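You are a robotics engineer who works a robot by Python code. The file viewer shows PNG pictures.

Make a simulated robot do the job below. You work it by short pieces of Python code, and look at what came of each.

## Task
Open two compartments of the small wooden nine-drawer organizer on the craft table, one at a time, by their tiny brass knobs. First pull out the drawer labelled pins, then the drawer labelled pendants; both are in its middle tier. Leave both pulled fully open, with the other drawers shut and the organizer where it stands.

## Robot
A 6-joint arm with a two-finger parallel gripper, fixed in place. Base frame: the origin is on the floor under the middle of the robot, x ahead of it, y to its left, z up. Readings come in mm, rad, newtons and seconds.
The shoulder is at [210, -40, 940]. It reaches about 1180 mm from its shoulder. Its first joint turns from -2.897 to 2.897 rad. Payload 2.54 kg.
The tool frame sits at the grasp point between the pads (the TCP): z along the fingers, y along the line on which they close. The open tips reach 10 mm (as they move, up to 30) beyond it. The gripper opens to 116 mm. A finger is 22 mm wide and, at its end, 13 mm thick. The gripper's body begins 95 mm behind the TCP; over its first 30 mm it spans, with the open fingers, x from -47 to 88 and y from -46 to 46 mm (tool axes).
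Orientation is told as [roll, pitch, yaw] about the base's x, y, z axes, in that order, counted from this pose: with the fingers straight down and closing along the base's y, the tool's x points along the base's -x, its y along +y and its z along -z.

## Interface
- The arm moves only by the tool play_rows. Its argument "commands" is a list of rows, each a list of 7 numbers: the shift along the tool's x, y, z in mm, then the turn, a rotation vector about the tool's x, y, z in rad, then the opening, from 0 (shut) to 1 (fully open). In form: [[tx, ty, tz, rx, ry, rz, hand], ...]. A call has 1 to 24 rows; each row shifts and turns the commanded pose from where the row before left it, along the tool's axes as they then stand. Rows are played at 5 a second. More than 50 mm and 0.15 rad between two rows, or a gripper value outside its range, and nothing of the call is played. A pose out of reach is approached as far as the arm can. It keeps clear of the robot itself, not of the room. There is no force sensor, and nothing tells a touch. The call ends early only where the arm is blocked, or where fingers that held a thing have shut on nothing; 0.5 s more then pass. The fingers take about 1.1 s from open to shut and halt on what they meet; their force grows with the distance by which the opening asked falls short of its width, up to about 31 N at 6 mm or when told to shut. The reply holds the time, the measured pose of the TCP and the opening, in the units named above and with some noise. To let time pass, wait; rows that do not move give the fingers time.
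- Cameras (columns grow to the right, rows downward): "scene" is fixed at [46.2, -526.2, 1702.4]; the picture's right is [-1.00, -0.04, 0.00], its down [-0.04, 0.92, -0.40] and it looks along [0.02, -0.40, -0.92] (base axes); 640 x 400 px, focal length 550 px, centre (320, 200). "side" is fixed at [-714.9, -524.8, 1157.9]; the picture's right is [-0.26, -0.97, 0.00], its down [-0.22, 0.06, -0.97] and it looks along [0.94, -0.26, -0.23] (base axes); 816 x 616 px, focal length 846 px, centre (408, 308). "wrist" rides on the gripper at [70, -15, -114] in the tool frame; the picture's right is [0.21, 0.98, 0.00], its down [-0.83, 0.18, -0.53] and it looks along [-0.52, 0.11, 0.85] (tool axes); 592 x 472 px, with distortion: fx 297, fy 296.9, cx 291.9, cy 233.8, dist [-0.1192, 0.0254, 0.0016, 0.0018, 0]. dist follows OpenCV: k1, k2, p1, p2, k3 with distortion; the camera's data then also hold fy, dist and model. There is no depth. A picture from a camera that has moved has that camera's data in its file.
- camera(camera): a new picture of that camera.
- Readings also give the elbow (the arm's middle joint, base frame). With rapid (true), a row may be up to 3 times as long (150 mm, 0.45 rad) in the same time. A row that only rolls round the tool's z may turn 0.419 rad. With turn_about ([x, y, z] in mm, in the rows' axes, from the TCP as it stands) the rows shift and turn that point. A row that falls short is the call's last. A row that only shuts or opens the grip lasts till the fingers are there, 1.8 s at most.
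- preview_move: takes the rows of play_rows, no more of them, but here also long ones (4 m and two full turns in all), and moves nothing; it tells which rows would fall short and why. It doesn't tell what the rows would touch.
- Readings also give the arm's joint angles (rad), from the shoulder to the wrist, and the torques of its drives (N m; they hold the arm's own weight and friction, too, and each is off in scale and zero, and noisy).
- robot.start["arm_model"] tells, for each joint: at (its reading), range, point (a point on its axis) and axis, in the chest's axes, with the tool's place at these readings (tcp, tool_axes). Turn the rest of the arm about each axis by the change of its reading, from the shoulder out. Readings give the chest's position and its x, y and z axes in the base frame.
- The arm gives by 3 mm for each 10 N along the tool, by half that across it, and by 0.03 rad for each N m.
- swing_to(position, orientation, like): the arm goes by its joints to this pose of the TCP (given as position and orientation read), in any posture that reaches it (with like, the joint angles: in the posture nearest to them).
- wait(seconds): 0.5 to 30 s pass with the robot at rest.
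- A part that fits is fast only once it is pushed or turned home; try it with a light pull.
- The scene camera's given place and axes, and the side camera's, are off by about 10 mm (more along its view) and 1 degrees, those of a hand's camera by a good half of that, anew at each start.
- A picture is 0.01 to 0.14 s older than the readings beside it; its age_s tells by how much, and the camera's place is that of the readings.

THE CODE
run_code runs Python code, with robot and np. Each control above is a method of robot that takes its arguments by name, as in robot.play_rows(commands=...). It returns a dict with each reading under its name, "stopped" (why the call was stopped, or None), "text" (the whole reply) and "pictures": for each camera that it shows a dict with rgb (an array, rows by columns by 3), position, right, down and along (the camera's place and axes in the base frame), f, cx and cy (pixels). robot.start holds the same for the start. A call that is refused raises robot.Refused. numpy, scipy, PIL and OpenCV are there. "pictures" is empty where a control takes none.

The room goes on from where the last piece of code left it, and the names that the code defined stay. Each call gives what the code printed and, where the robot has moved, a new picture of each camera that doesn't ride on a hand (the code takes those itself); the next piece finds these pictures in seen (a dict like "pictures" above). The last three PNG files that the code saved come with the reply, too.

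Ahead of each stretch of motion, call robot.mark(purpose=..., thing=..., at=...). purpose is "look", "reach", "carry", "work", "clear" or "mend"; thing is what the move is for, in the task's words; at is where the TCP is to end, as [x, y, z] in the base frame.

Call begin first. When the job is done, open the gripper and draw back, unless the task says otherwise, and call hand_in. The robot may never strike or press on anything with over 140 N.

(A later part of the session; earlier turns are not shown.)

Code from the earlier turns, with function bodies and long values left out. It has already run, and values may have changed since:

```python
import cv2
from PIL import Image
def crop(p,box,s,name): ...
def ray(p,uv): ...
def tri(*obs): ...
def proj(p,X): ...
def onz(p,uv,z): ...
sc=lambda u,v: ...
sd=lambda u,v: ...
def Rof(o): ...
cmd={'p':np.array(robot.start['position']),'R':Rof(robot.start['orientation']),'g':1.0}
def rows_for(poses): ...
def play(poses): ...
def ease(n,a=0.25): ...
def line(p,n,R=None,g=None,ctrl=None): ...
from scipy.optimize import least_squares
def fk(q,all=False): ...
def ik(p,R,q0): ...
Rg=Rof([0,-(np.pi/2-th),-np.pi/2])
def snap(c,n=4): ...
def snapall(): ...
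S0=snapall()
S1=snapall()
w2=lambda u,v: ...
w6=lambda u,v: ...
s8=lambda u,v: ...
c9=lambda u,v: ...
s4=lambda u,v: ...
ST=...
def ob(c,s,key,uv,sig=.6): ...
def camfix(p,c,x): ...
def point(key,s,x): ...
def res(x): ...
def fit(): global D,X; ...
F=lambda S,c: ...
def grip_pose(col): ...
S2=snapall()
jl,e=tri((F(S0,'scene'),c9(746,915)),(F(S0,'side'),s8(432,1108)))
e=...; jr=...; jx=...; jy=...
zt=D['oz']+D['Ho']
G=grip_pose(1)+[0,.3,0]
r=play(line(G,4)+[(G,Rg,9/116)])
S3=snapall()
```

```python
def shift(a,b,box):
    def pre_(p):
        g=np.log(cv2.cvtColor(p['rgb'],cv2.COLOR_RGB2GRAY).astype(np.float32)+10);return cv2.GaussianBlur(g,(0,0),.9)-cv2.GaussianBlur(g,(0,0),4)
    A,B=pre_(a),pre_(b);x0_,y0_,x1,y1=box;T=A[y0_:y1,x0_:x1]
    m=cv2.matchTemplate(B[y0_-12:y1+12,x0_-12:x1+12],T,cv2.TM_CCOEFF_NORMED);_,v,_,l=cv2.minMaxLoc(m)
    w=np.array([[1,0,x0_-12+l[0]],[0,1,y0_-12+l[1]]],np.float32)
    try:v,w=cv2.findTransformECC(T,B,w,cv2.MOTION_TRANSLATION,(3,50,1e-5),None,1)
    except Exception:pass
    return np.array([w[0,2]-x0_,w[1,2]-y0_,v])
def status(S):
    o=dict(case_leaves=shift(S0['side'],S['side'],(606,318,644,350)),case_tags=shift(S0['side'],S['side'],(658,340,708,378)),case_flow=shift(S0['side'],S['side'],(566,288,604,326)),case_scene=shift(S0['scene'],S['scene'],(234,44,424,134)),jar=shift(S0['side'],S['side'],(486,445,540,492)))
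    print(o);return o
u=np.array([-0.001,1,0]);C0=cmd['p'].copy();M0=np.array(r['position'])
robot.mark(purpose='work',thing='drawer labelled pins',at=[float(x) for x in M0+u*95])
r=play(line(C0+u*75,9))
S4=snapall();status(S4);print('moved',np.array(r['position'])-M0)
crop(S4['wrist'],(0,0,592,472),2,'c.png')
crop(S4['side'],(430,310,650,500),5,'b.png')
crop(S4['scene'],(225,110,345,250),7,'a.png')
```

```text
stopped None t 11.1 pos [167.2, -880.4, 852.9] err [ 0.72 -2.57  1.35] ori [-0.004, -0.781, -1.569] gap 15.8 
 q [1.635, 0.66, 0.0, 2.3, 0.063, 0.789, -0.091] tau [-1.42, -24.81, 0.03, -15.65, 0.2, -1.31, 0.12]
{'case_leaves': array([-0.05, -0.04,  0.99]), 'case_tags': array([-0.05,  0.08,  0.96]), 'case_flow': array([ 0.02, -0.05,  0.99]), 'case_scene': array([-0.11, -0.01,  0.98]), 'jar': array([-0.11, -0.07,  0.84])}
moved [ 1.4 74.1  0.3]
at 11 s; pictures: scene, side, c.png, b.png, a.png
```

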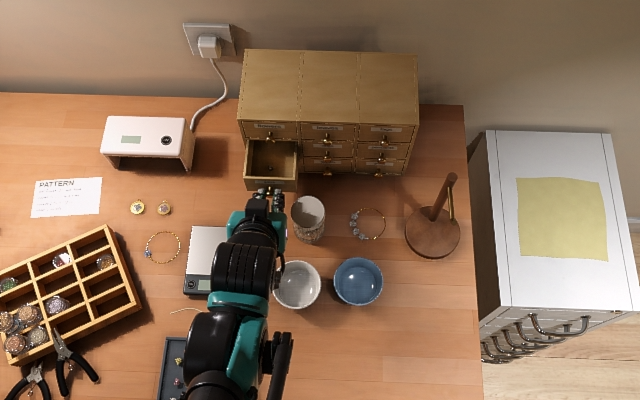

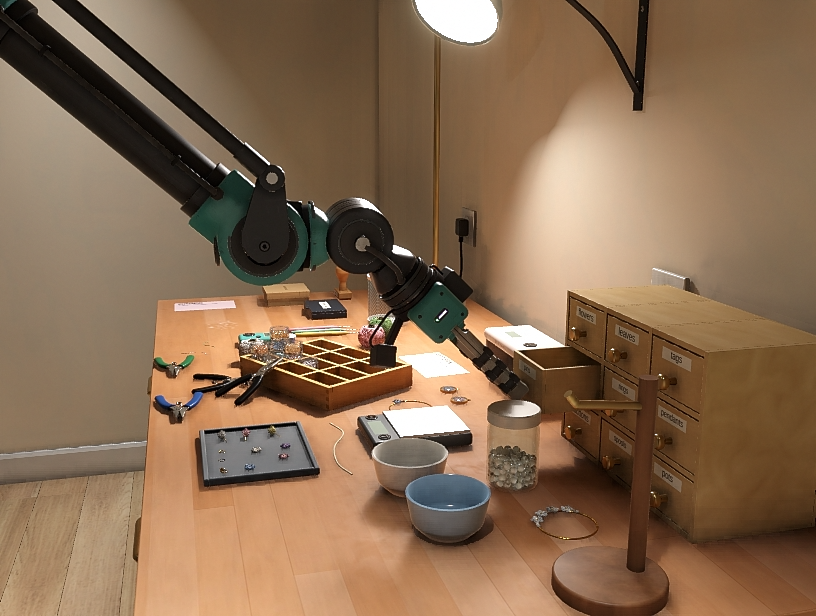

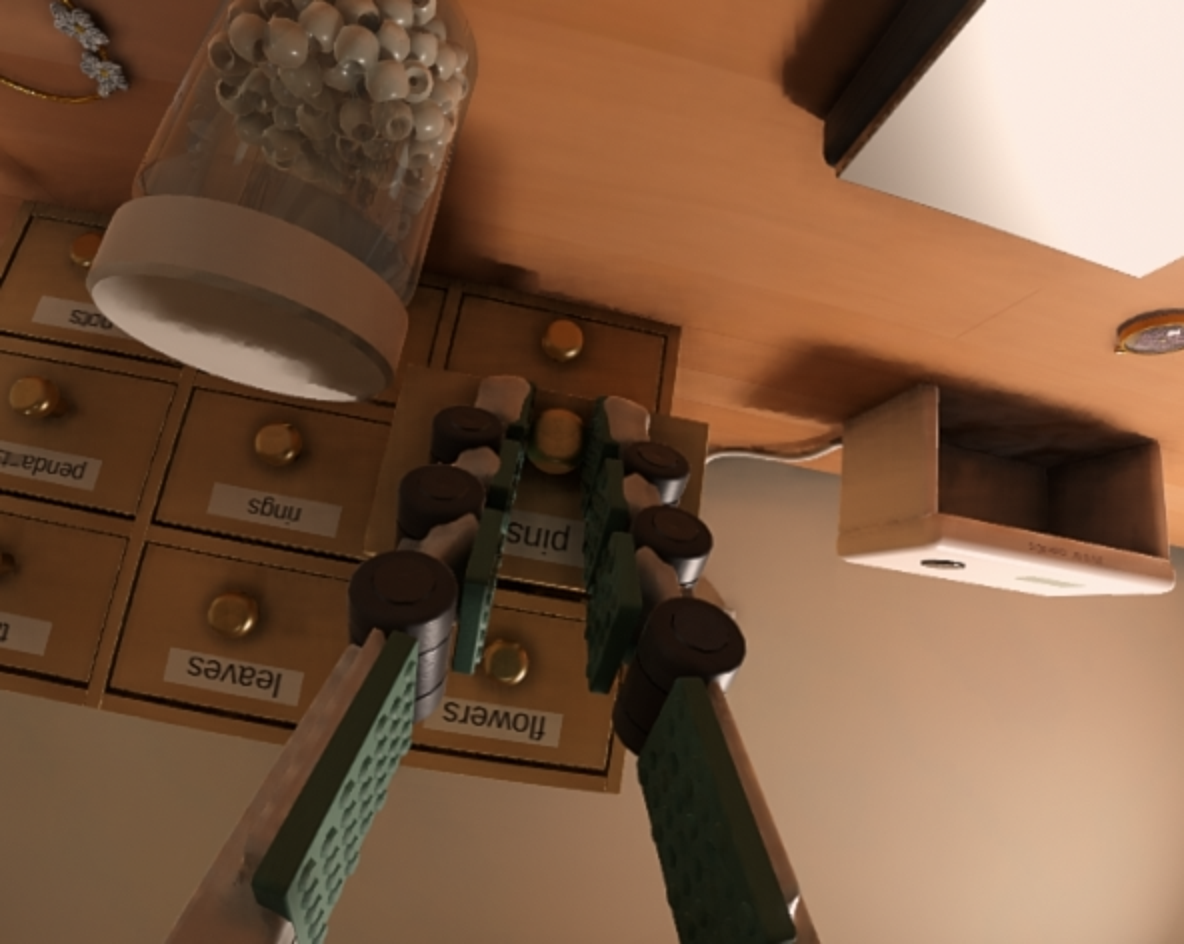

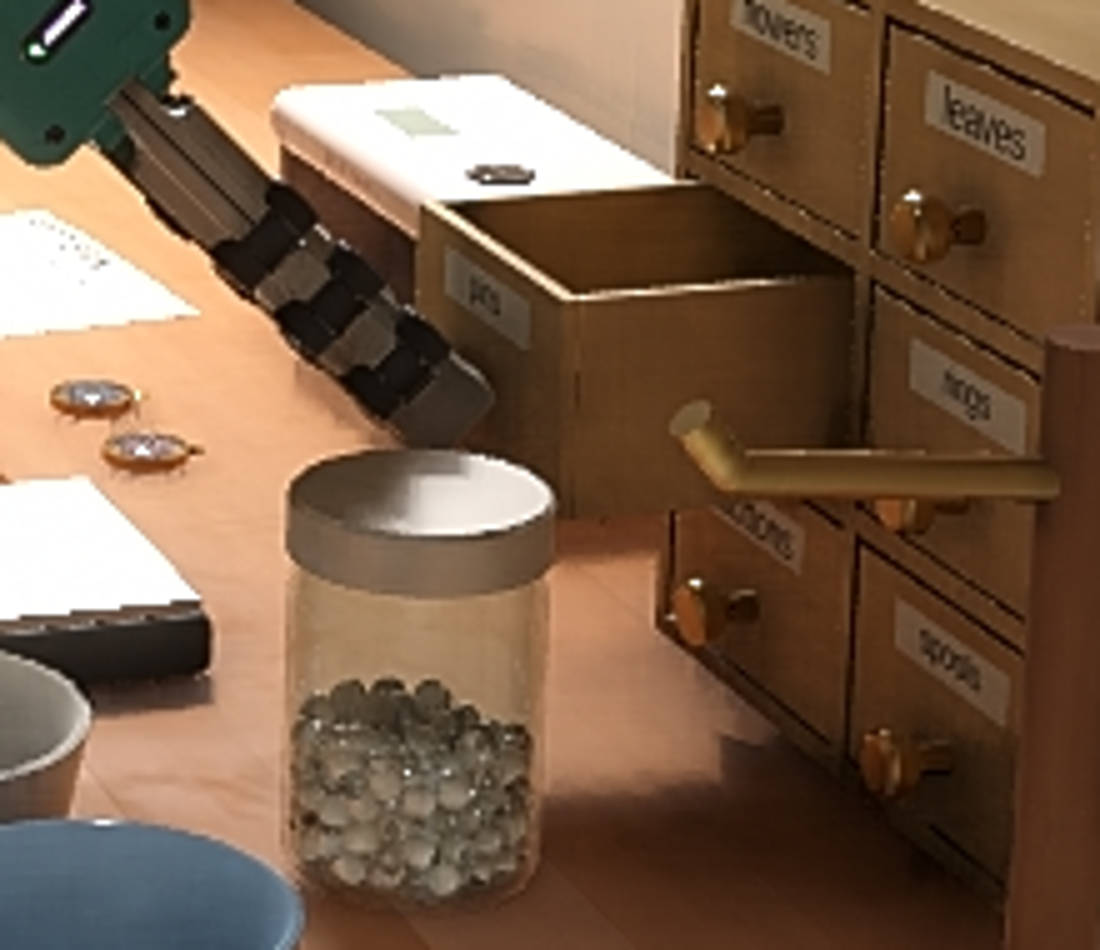

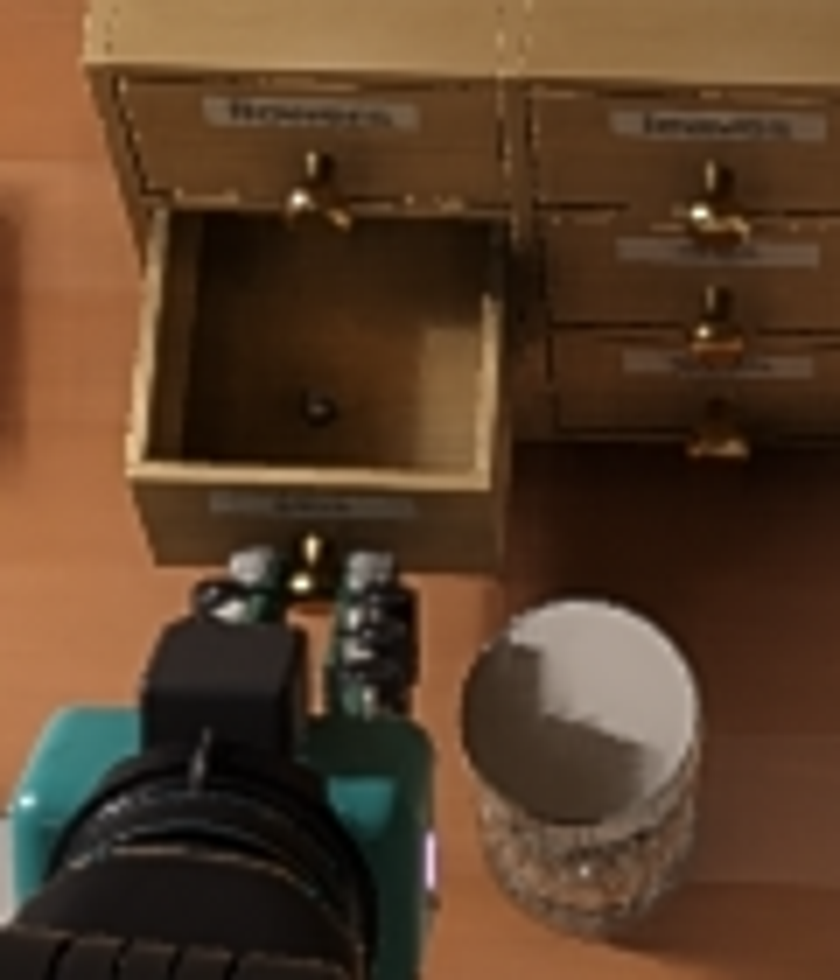

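```python
prev=np.array(r['position'])
for d in (83,90,96):
    p=C0+[1.2,d,0]
    r=play([((cmd['p']+p)/2,Rg,cmd['g']),(p,Rg,cmd['g'])])
    S5=snapall();o=status(S5);now=np.array(r['position']);print('cmd',d,'moved',now-M0,'slip',shift(S4['wrist'],S5['wrist'],(262,255,290,282)))
    if r['stopped'] or d-(now-M0)[1]>2.2 or abs(o['case_flow'][0])>.4 or abs(o['jar'][0])>.6: break
crop(S5['wrist'],(0,0,592,472),2,'c.png')
crop(S5['side'],(430,310,650,500),5,'b.png')
crop(S5['scene'],(225,110,345,250),7,'a.png')
```

```text
stopped None t 11.9 pos [166.2, -873.4, 853.2] err [-1.56 -3.57  1.65] ori [-0.004, -0.779, -1.569] gap 15.8 
 q [1.635, 0.646, 0.0, 2.311, 0.061, 0.791, -0.089] tau [-3.2, -23.85, 0.25, -16.9, 0.54, -1.66, 0.19]
{'case_leaves': array([-0.11, -0.11,  0.99]), 'case_tags': array([-0.35, -0.03,  0.93]), 'case_flow': array([ 0.07, -0.05,  0.97]), 'case_scene': array([-0.17, -0.07,  0.97]), 'jar': array([-0.13, -0.09,  0.82])}
cmd 83 moved [ 0.4 81.1  0.6] slip [-0.04  0.08  1.  ]
stopped None t 12.6 pos [167.0, -865.1, 851.3] err [-0.76 -2.27 -0.25] ori [-0.004, -0.779, -1.571] gap 15.8 
 q [1.635, 0.634, 0.0, 2.321, 0.061, 0.791, -0.089] tau [-3.03, -24.03, -0.09, -16.66, 0.42, -1.93, 0.28]
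{'case_leaves': array([-0.27, -0.14,  0.96]), 'case_tags': array([-1.36, -0.31,  0.95]), 'case_flow': array([ 0.19, -0.09,  0.94]), 'case_scene': array([-0.43, -0.05,  0.94]), 'jar': array([-0.15, -0.07,  0.82])}
cmd 90 moved [ 1.2 89.4 -1.3] slip [-0.12 -0.01  1.  ]
stopped None t 13.5 pos [167.1, -857.5, 851.6] err [-0.66 -0.67  0.05] ori [-0.002, -0.781, -1.571] gap 15.8 
 q [1.635, 0.623, 0.0, 2.334, 0.063, 0.789, -0.091] tau [-2.79, -22.78, -0.01, -16.12, 0.56, -1.53, 0.12]
{'case_leaves': array([-0.33, -0.13,  0.96]), 'case_tags': array([-1.37, -0.29,  0.95]), 'case_flow': array([ 0.18, -0.11,  0.94]), 'case_scene': array([-0.47, -0.05,  0.94]), 'jar': array([-0.13, -0.09,  0.82])}
cmd 96 moved [ 1.3 97.  -1. ] slip [-0.13 -0.07  1.  ]
at 14 s; pictures: scene, side, c.png, b.png, a.png
```

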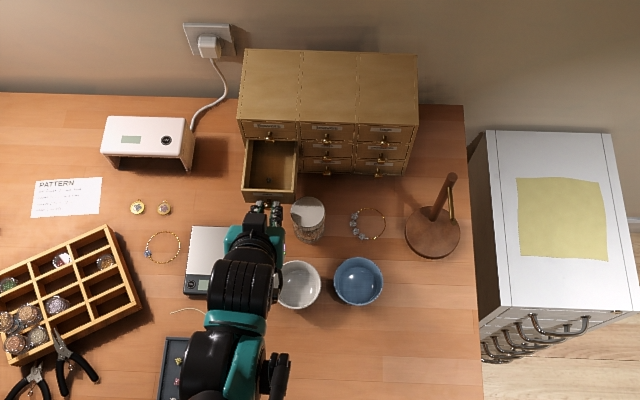

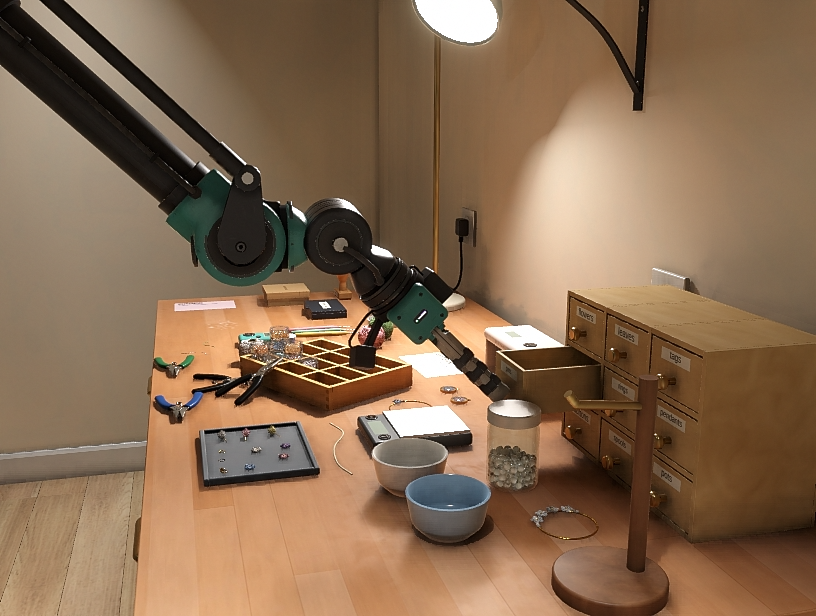

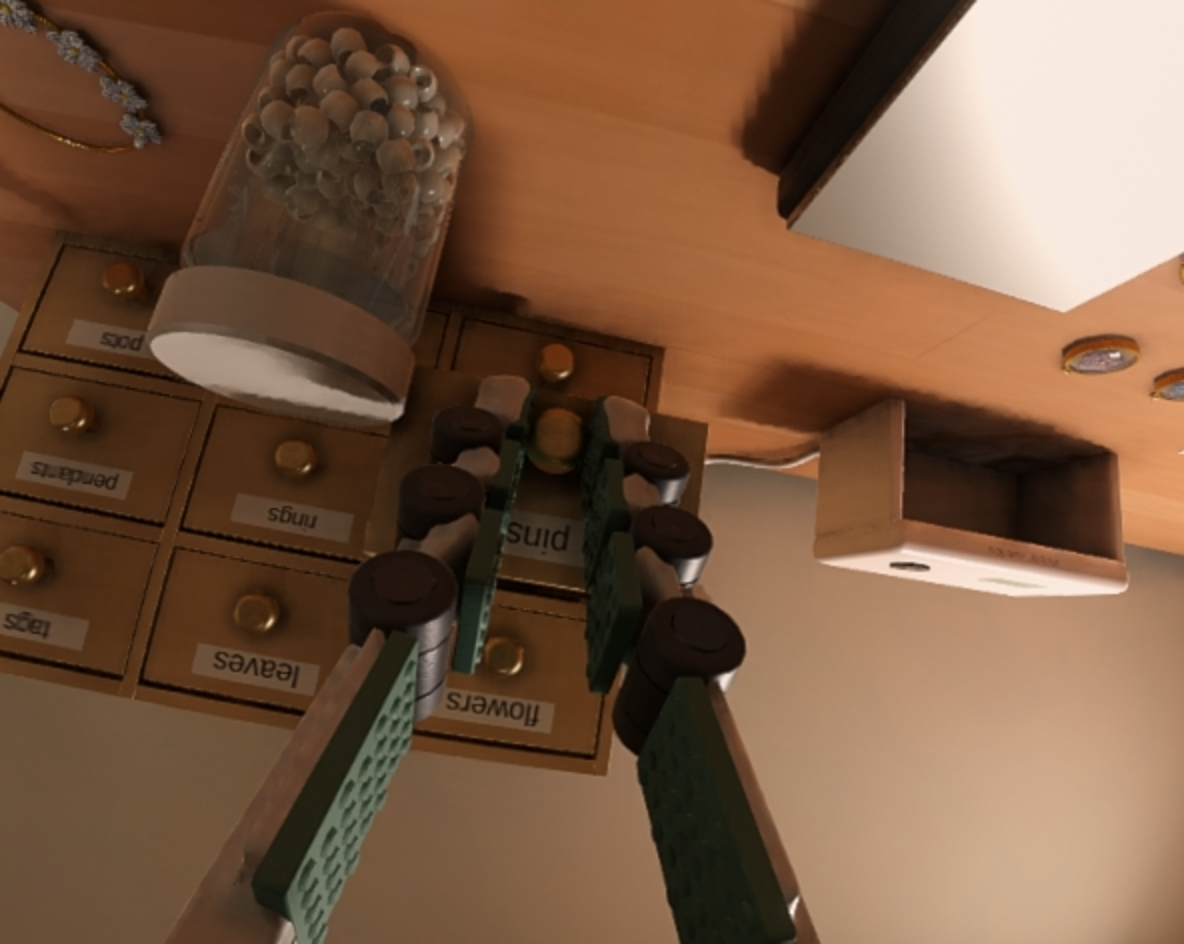

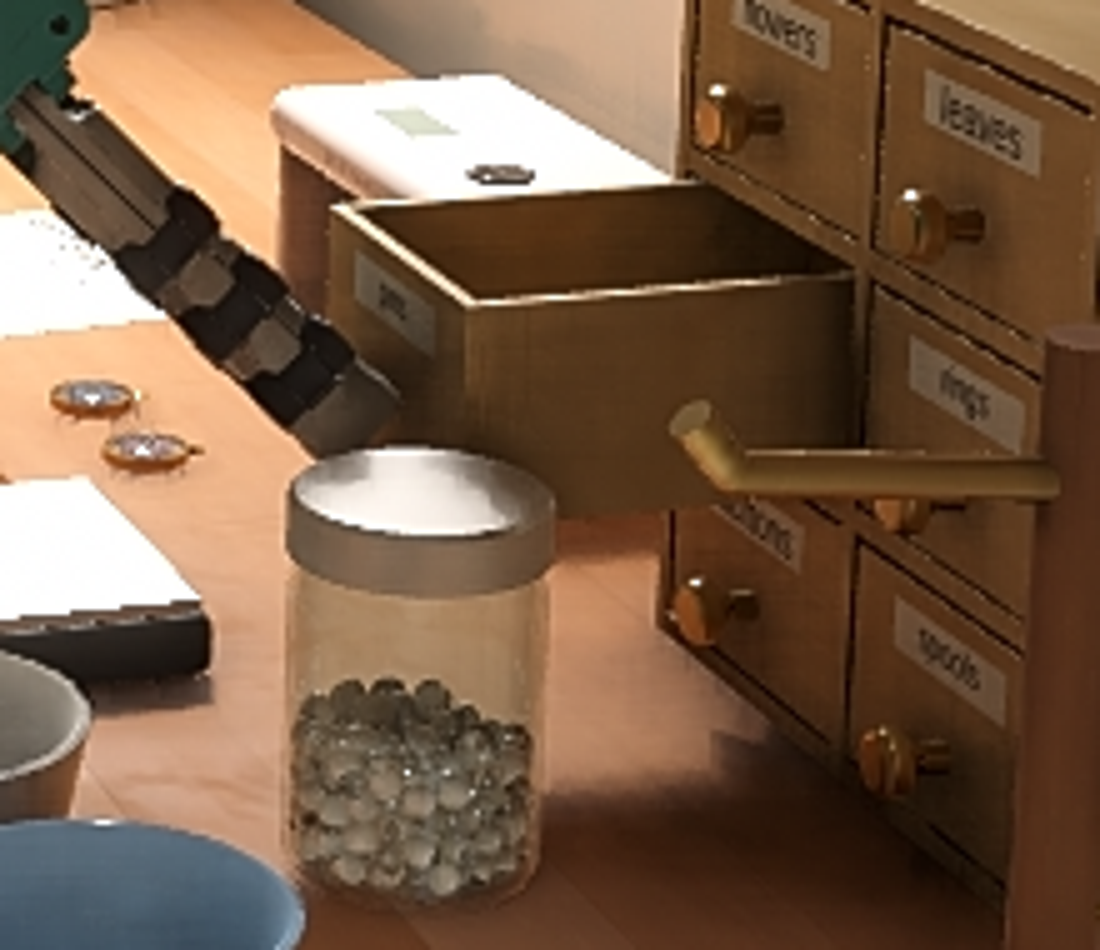

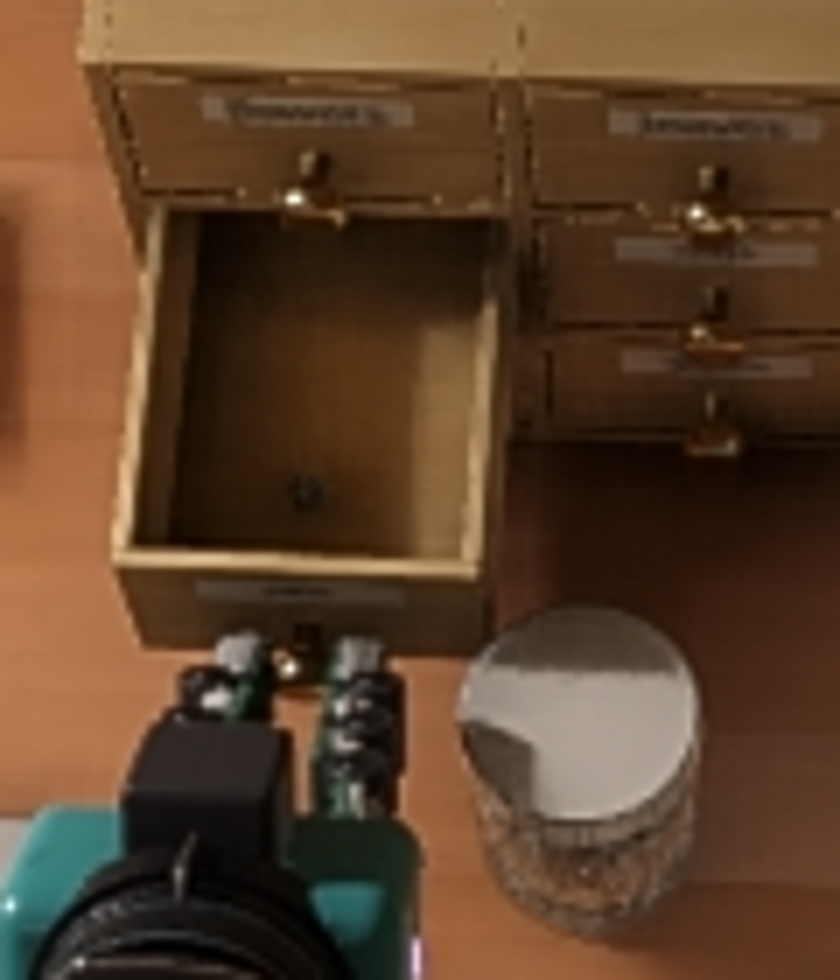

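```python
ST[5]=(np.array(r['position']),Rof(r['orientation']),r['finger_gap'],S5)
s5=lambda u,v:(430+u/5,310+v/5);c7=lambda u,v:(225+u/7,110+v/7)
A,e=tri((F(S5,'side'),s5(466,306)),(F(S5,'scene'),c7(477,577)),(F(S5,'wrist'),w2(363,554)));print('drawer top corner jar side',A,e)
B,e=tri((F(S5,'side'),s5(330,207)),(F(S5,'scene'),c7(112,563)));print('other corner',B,e)
print('clear',np.hypot(A[0]-jx,A[1]-jy)-jr,'overlap',jx+jr-A[0])
im=cv2.resize(S5['wrist']['rgb'],None,fx=4,fy=4,interpolation=cv2.INTER_CUBIC);im=(255*(im/255.)**.7).astype(np.uint8)
a=np.linspace(0,6.283,60)
for z,rad in ((837.5,jr),(826,jr),(752,27)):
    for q in proj(F(S5,'wrist'),np.c_[jx+rad*np.cos(a),jy+rad*np.sin(a),z+0*a]):cv2.circle(im,tuple(int(v) for v in q*4),2,(0,255,0),-1)
for q in proj(F(S5,'wrist'),np.array([[A[0],A[1],z] for z in np.linspace(820,873,15)])):cv2.circle(im,tuple(int(v) for v in q*4),2,(0,0,255),-1)
Image.fromarray(im[0:1200,200:1500]).save('a.png')
crop(S5['scene'],(270,175,340,250),14,'b.png')
```

```text
drawer top corner jar side [ 124.95 -889.01  872.08] [0.2, 0.7, 0.6]
other corner [ 211.08 -889.2   871.84] [0.0, 0.0]
clear 3.1895338541389613 overlap 3.67424791102826
at 14 s; pictures: a.png, b.png
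```

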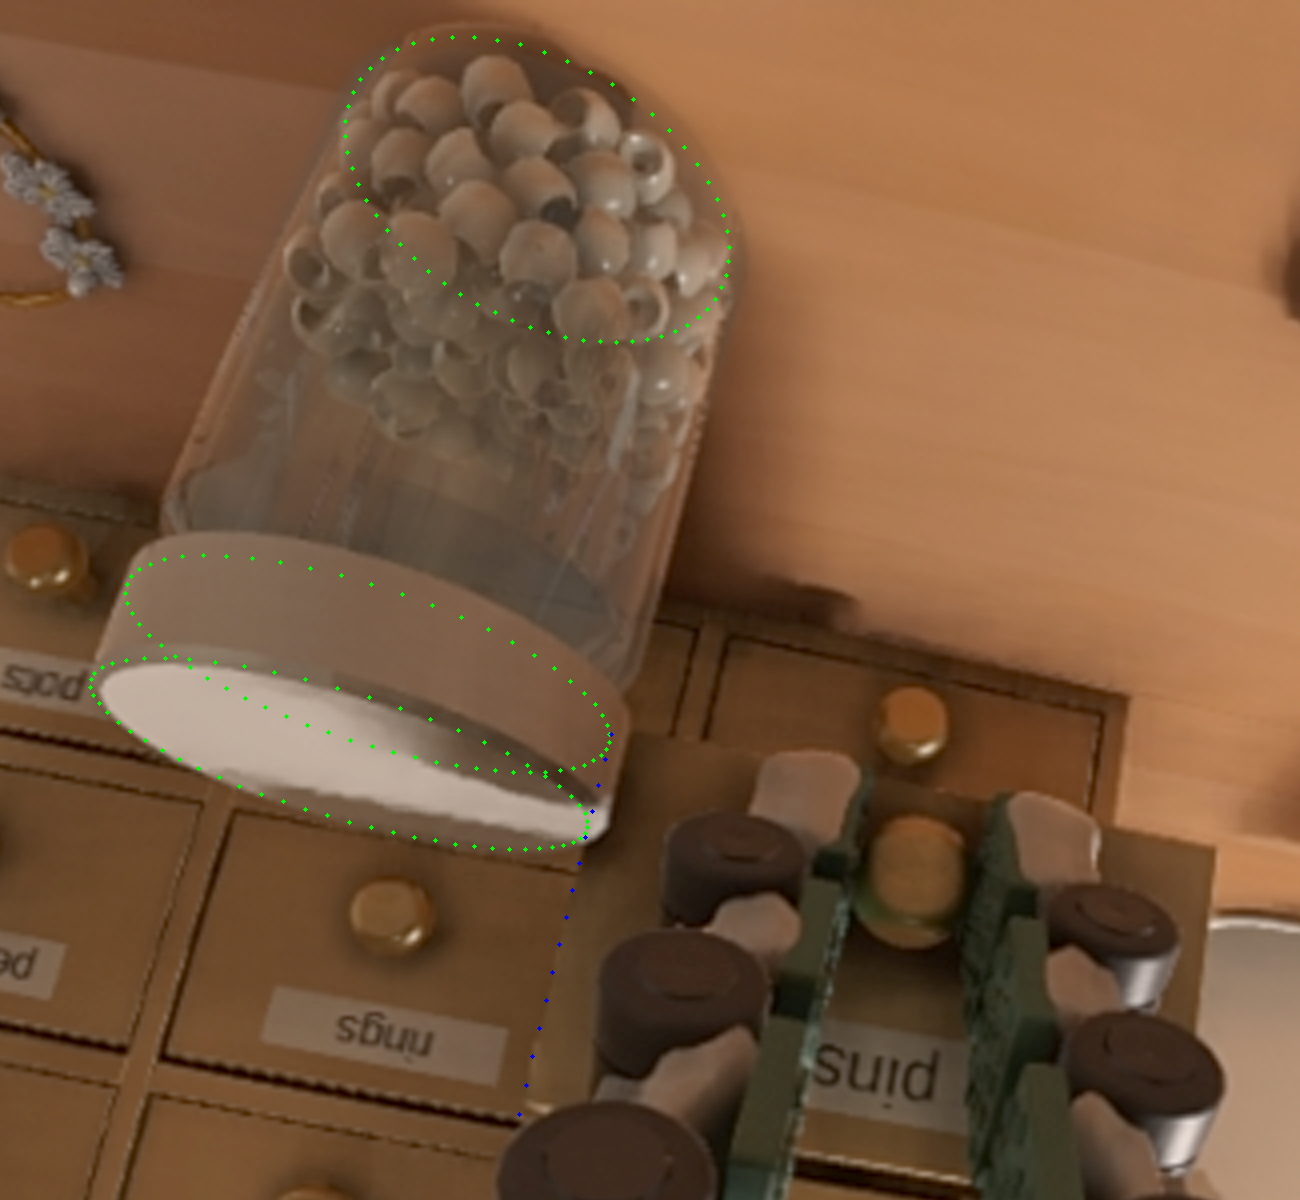

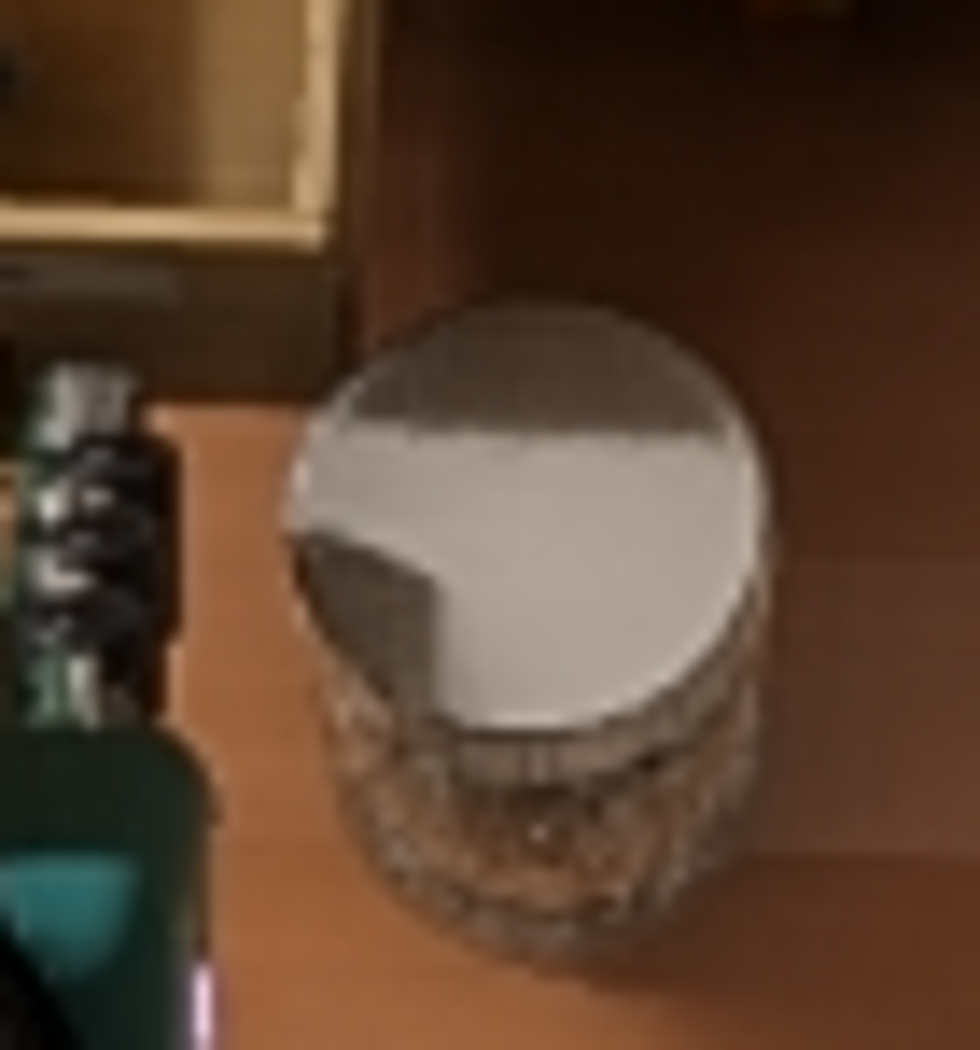

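```python
p=cmd['p']+[0,3,0]
r=play([(p,Rg,cmd['g'])])
S6=snapall();o=status(S6);print('moved',np.array(r['position'])-M0)
print('drawer',shift(S5['side'],S6['side'],(492,346,530,385)),'lid',shift(S5['side'],S6['side'],(484,412,545,432)),'lid scene',shift(S5['scene'],S6['scene'],(300,192,330,232)))
crop(S6['wrist'],(50,0,400,320),4,'c.png')
crop(S6['scene'],(225,110,345,250),7,'a.png')
```

```text
stopped None t 14.3 pos [168.6, -855.2, 852.3] err [ 0.84 -1.37  0.75] ori [-0.004, -0.781, -1.571] gap 15.8 
 q [1.635, 0.618, 0.0, 2.339, 0.063, 0.789, -0.091] tau [-3.75, -23.29, 0.35, -15.9, 0.54, -1.56, 0.14]
{'case_leaves': array([-0.32, -0.13,  0.96]), 'case_tags': array([-1.39, -0.3 ,  0.96]), 'case_flow': array([ 0.2 , -0.09,  0.94]), 'case_scene': array([-0.48, -0.06,  0.93]), 'jar': array([-0.13, -0.09,  0.82])}
moved [ 2.8 99.3 -0.3]
drawer [-2.14  0.13  0.96] lid [-0.12  0.02  0.99] lid scene [-0.01  0.5   0.95]
at 14 s; pictures: scene, side, c.png, a.png
```

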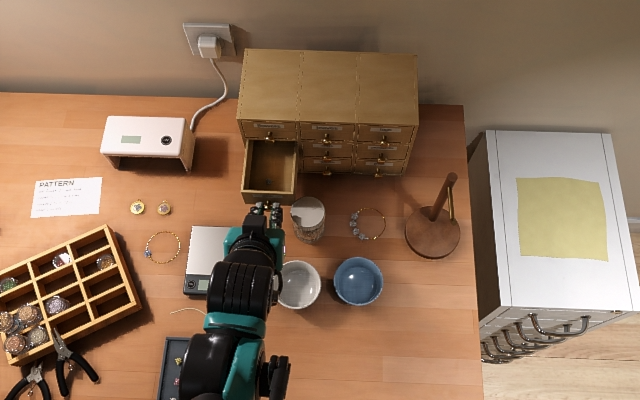

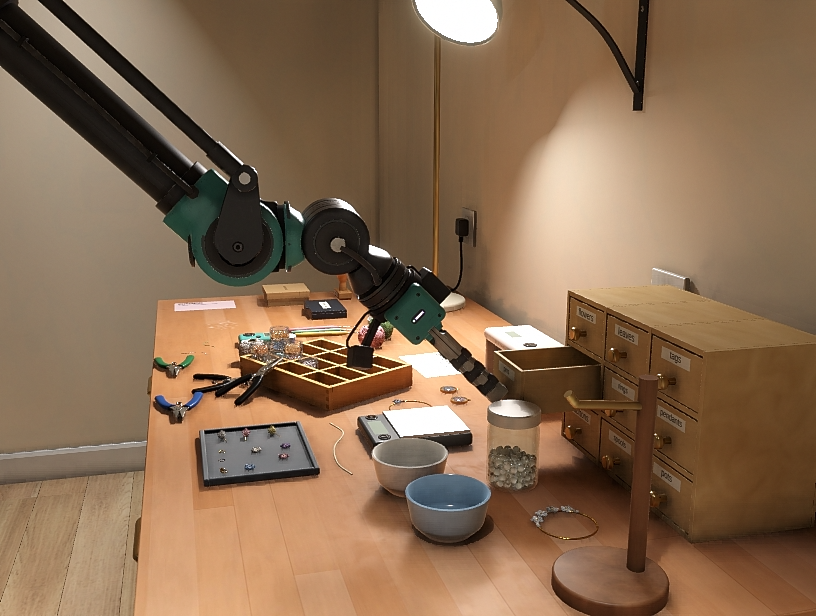

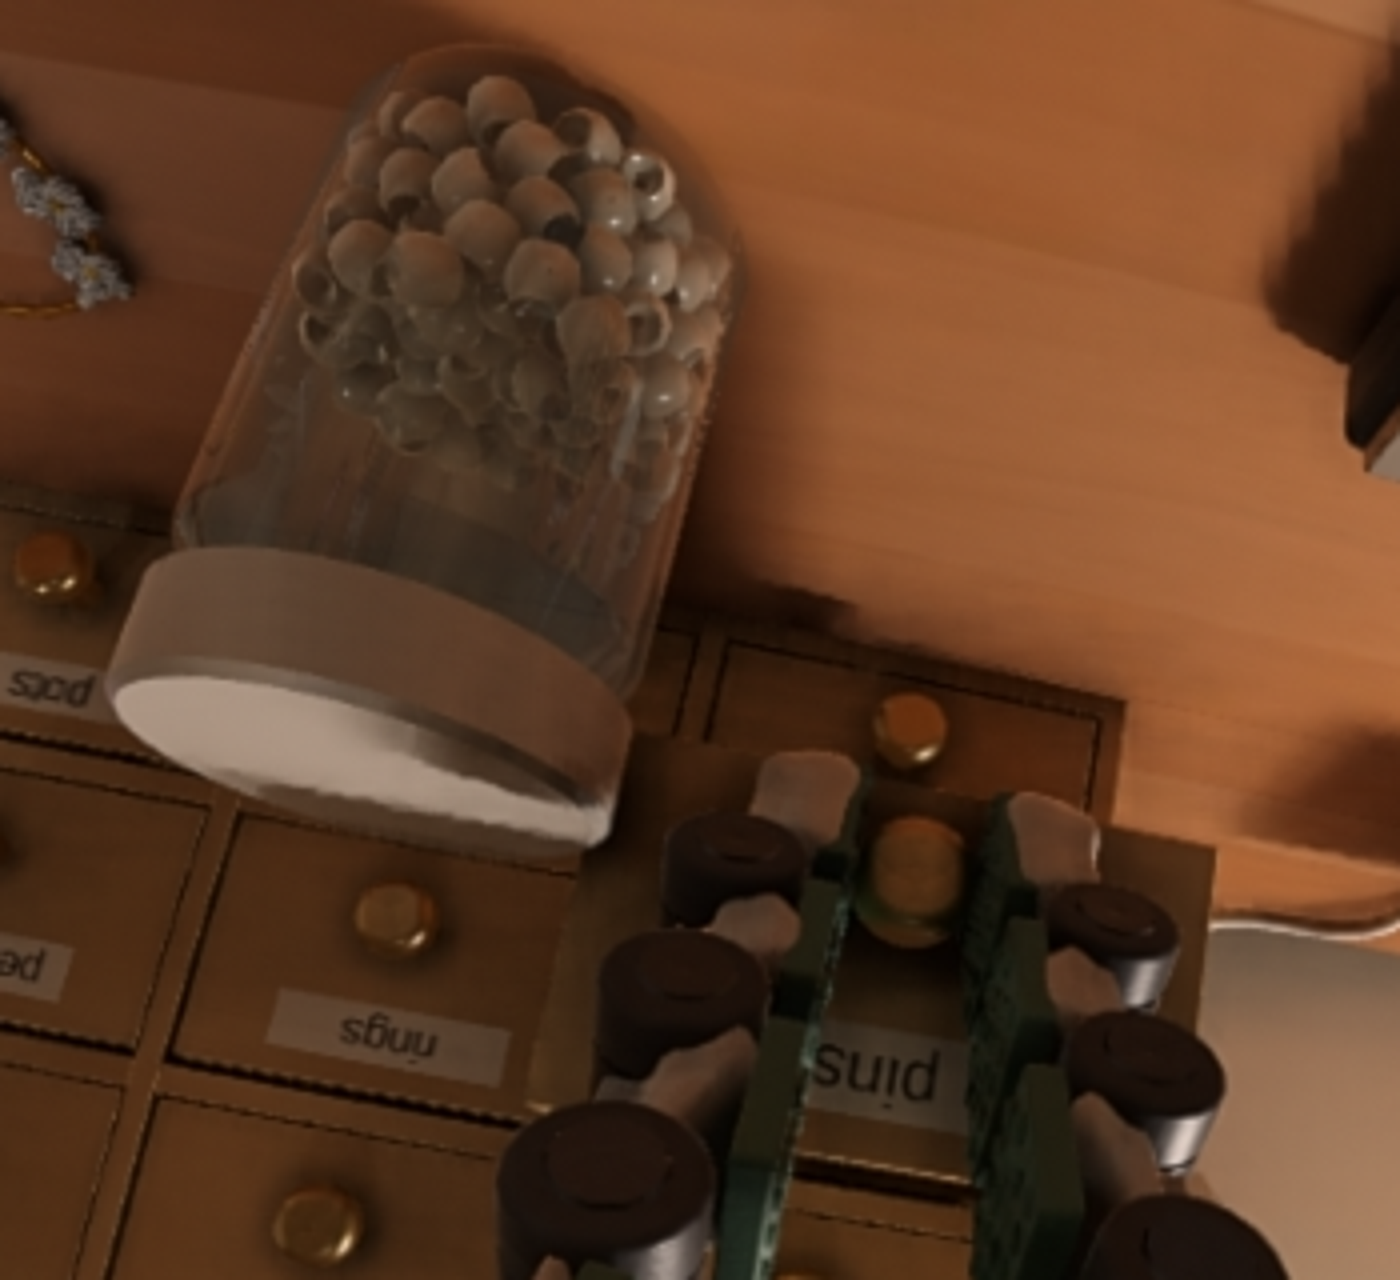

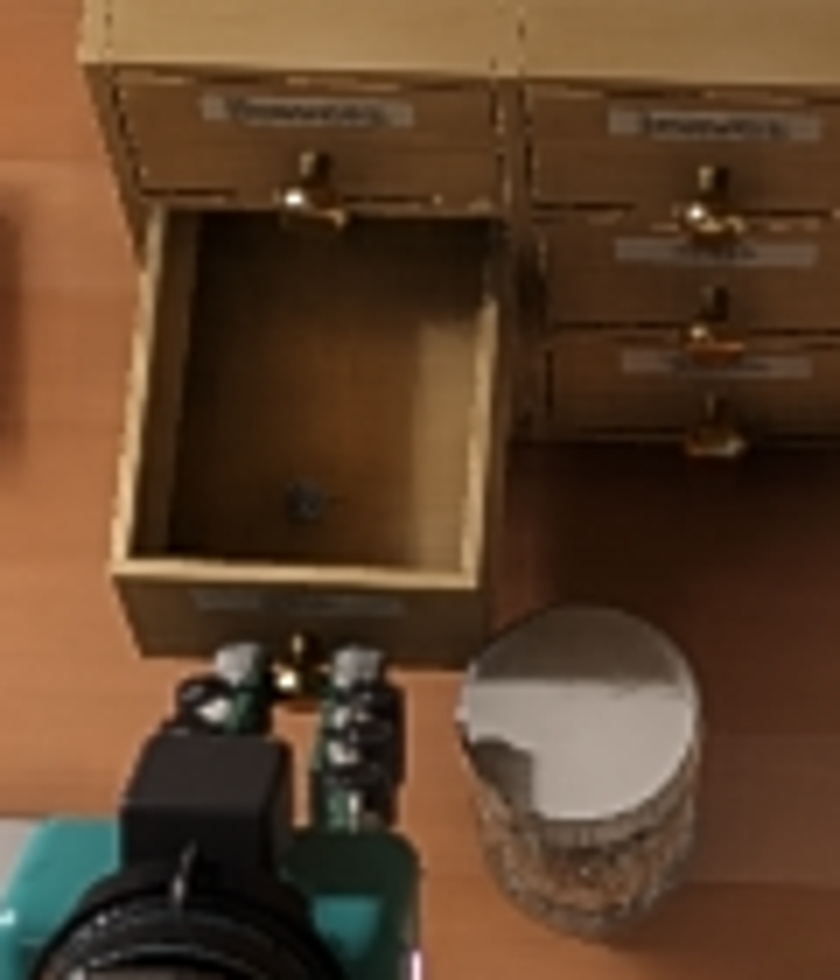

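```python
J=np.array([101.,-869.5]);JR=29;JT=838.5
def ext(g): return 30-(50-np.sqrt(2500-(g/2+13.6-32)**2))
def fingerpts(g):
    e=ext(g);o=[]
    for s in(-1,1):
        for z in np.linspace(e-85,e,35):
            t=13.5 if z>e-18 else 22;hw=11 if z>e-18 else 13
            for x in np.linspace(-hw,hw,7):
                for y in np.linspace(0,t,5):o.append([x,s*(g/2+y),z])
    for x in np.linspace(-47,88,10):
        for y in np.linspace(-46,46,7):o.append([x,y,-95])
    return np.array(o)
def dcyl(Q,c,rad,top):
    a=np.linalg.norm(Q[:,:2]-c,axis=1)-rad;b=Q[:,2]-top
    return np.where((a>0)|(b>0),np.hypot(np.maximum(a,0),np.maximum(b,0)),np.maximum(a,b)).min()
def dbox(Q,lo,hi): return np.linalg.norm(np.maximum(0,np.maximum(np.array(lo)-Q,Q-np.array(hi))),axis=1).min()
def clear(p,g,J=J,fy=-886):
    Q=p+fingerpts(g)@Rg.T
    return np.array([dcyl(Q,J,JR,JT),dbox(Q,[124,-990,819],[212,fy,873]),dbox(Q,[160,fy,830],[176,fy+18,846]),dcyl(Q,[115,-754],45,794),dcyl(Q,[10,-765],45,794)])
GJ=np.array([101,-852,816.]);PJ=GJ-Rg[:,2]*65
sv=dict(cmd);cmd['g']=30/116
arc=line(PJ,9,g=80/116,ctrl=[[168,-812,895],[135,-780,895]]);cmd.update(sv)
gs=[30,30,42,62,80,80,80,80,80];arc=[(p,R,g/116) for (p,R,_),g in zip(arc,gs)]
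for p,R,g in arc:print(p,g*116,clear(p,g*116),clear(p,30))
for s in np.linspace(0,1,6):p=PJ+(GJ-PJ)*s;print(p,clear(p,80))
print(robot.preview_move(commands=rows_for(arc+[(GJ,Rg,.69)]))['text'])
```

```text
[ 167.67 -849.72  855.71] 30.000000000000004 [  7.42   7.37   6.67  66.66 100.55] [  7.42   7.37   6.67  66.66 100.55]
[ 166.19 -837.9   866.5 ] 30.000000000000004 [ 10.83  19.2    7.88  67.9  109.22] [ 10.83  19.2    7.88  67.9  109.22]
[ 160.94 -822.25  877.94] 42.0 [ 16.99  34.81  25.73  66.53 101.93] [ 20.2   34.84  25.08  67.13 106.02]
[ 152.44 -809.43  884.23] 61.99999999999999 [26.29 48.72 40.89 66.39 92.2 ] [ 28.4   47.66  38.71  65.99 100.93]
[ 141.38 -800.61  885.39] 80.0 [36.29 59.91 51.45 67.18 79.91] [32.45 56.48 46.46 64.25 93.04]
[ 128.38 -796.74  881.61] 80.0 [37.37 63.74 52.44 63.66 69.91] [31.55 60.35 47.94 59.74 80.82]
[ 114.28 -798.67  873.25] 80.0 [34.07 61.81 47.09 58.17 58.04] [24.33 58.42 46.08 52.46 66.98]
[ 104.34 -803.66  865.1 ] 80.0 [30.44 56.81 39.93 50.38 49.19] [16.2  53.43 45.01 45.94 57.39]
[ 101.   -806.04  861.96] 80.0 [29.41 54.44 37.34 47.91 46.22] [13.32 51.05 45.05 44.06 54.39]
[ 101.   -806.04  861.96] [29.41 54.44 37.34 47.91 46.22]
[ 101.   -815.23  852.77] [20.71 45.25 27.8  45.32 42.16]
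[ 101.   -824.42  843.58] [15.52 36.06 18.87 44.39 40.17]
[ 101.   -833.62  834.38] [12.32 26.86 11.83 43.27 36.82]
[ 101.   -842.81  825.19] [11.02 18.07 11.62 36.14 36.62]
[ 101. -852.  816.] [11.   15.18  8.3  26.95 31.77]
every row is in reach
at 14 s; pictures: scene, side
```

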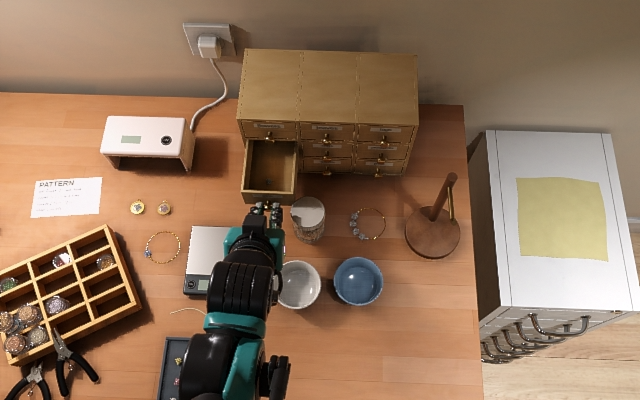

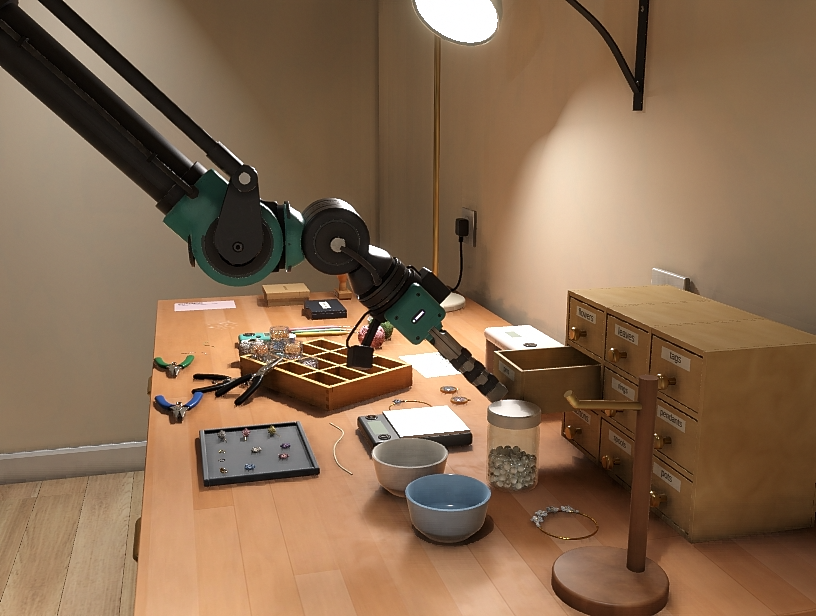

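```python
Cpins=cmd['p'].copy();Mpins=np.array(r['position'])
robot.mark(purpose='clear',thing='brass knob of the drawer labelled pins',at=[float(x) for x in Mpins])
r=play([(cmd['p'],Rg,30/116)])
robot.mark(purpose='reach',thing='bead jar that blocks the drawer labelled pins',at=[float(x) for x in GJ])
r=play(arc)
S7=snapall();status(S7);ST[7]=(np.array(r['position']),Rof(r['orientation']),r['finger_gap'],S7)
crop(S7['wrist'],(0,0,592,472),2,'c.png')
crop(S7['side'],(330,280,650,530),4,'b.png')
```

```text
stopped None t 15.1 pos [169.8, -855.5, 853.5] err [ 2.04 -1.67  1.95] ori [-0.004, -0.779, -1.569] gap 29.9 
 q [1.634, 0.616, 0.0, 2.337, 0.059, 0.791, -0.087] tau [-0.02, -22.25, 0.13, -14.59, 0.02, -1.4, 0.19]
stopped None t 17.2 pos [102.9, -807.3, 864.2] err [ 1.9  -1.26  2.24] ori [-0.002, -0.788, -1.57] gap 80.1 
 q [1.751, 0.536, 0.0, 2.375, 0.176, 0.798, -0.251] tau [-1.06, -21.11, -0.32, -14.6, 0.06, -1.36, 0.09]
{'case_leaves': array([-0.39, -0.17,  0.94]), 'case_tags': array([-1.42, -0.24,  0.97]), 'case_flow': array([ 0.2 , -0.07,  0.95]), 'case_scene': array([-0.55, -0.05,  0.93]), 'jar': array([-0.13, -0.15,  0.83])}
at 17 s; pictures: scene, side, c.png, b.png
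```

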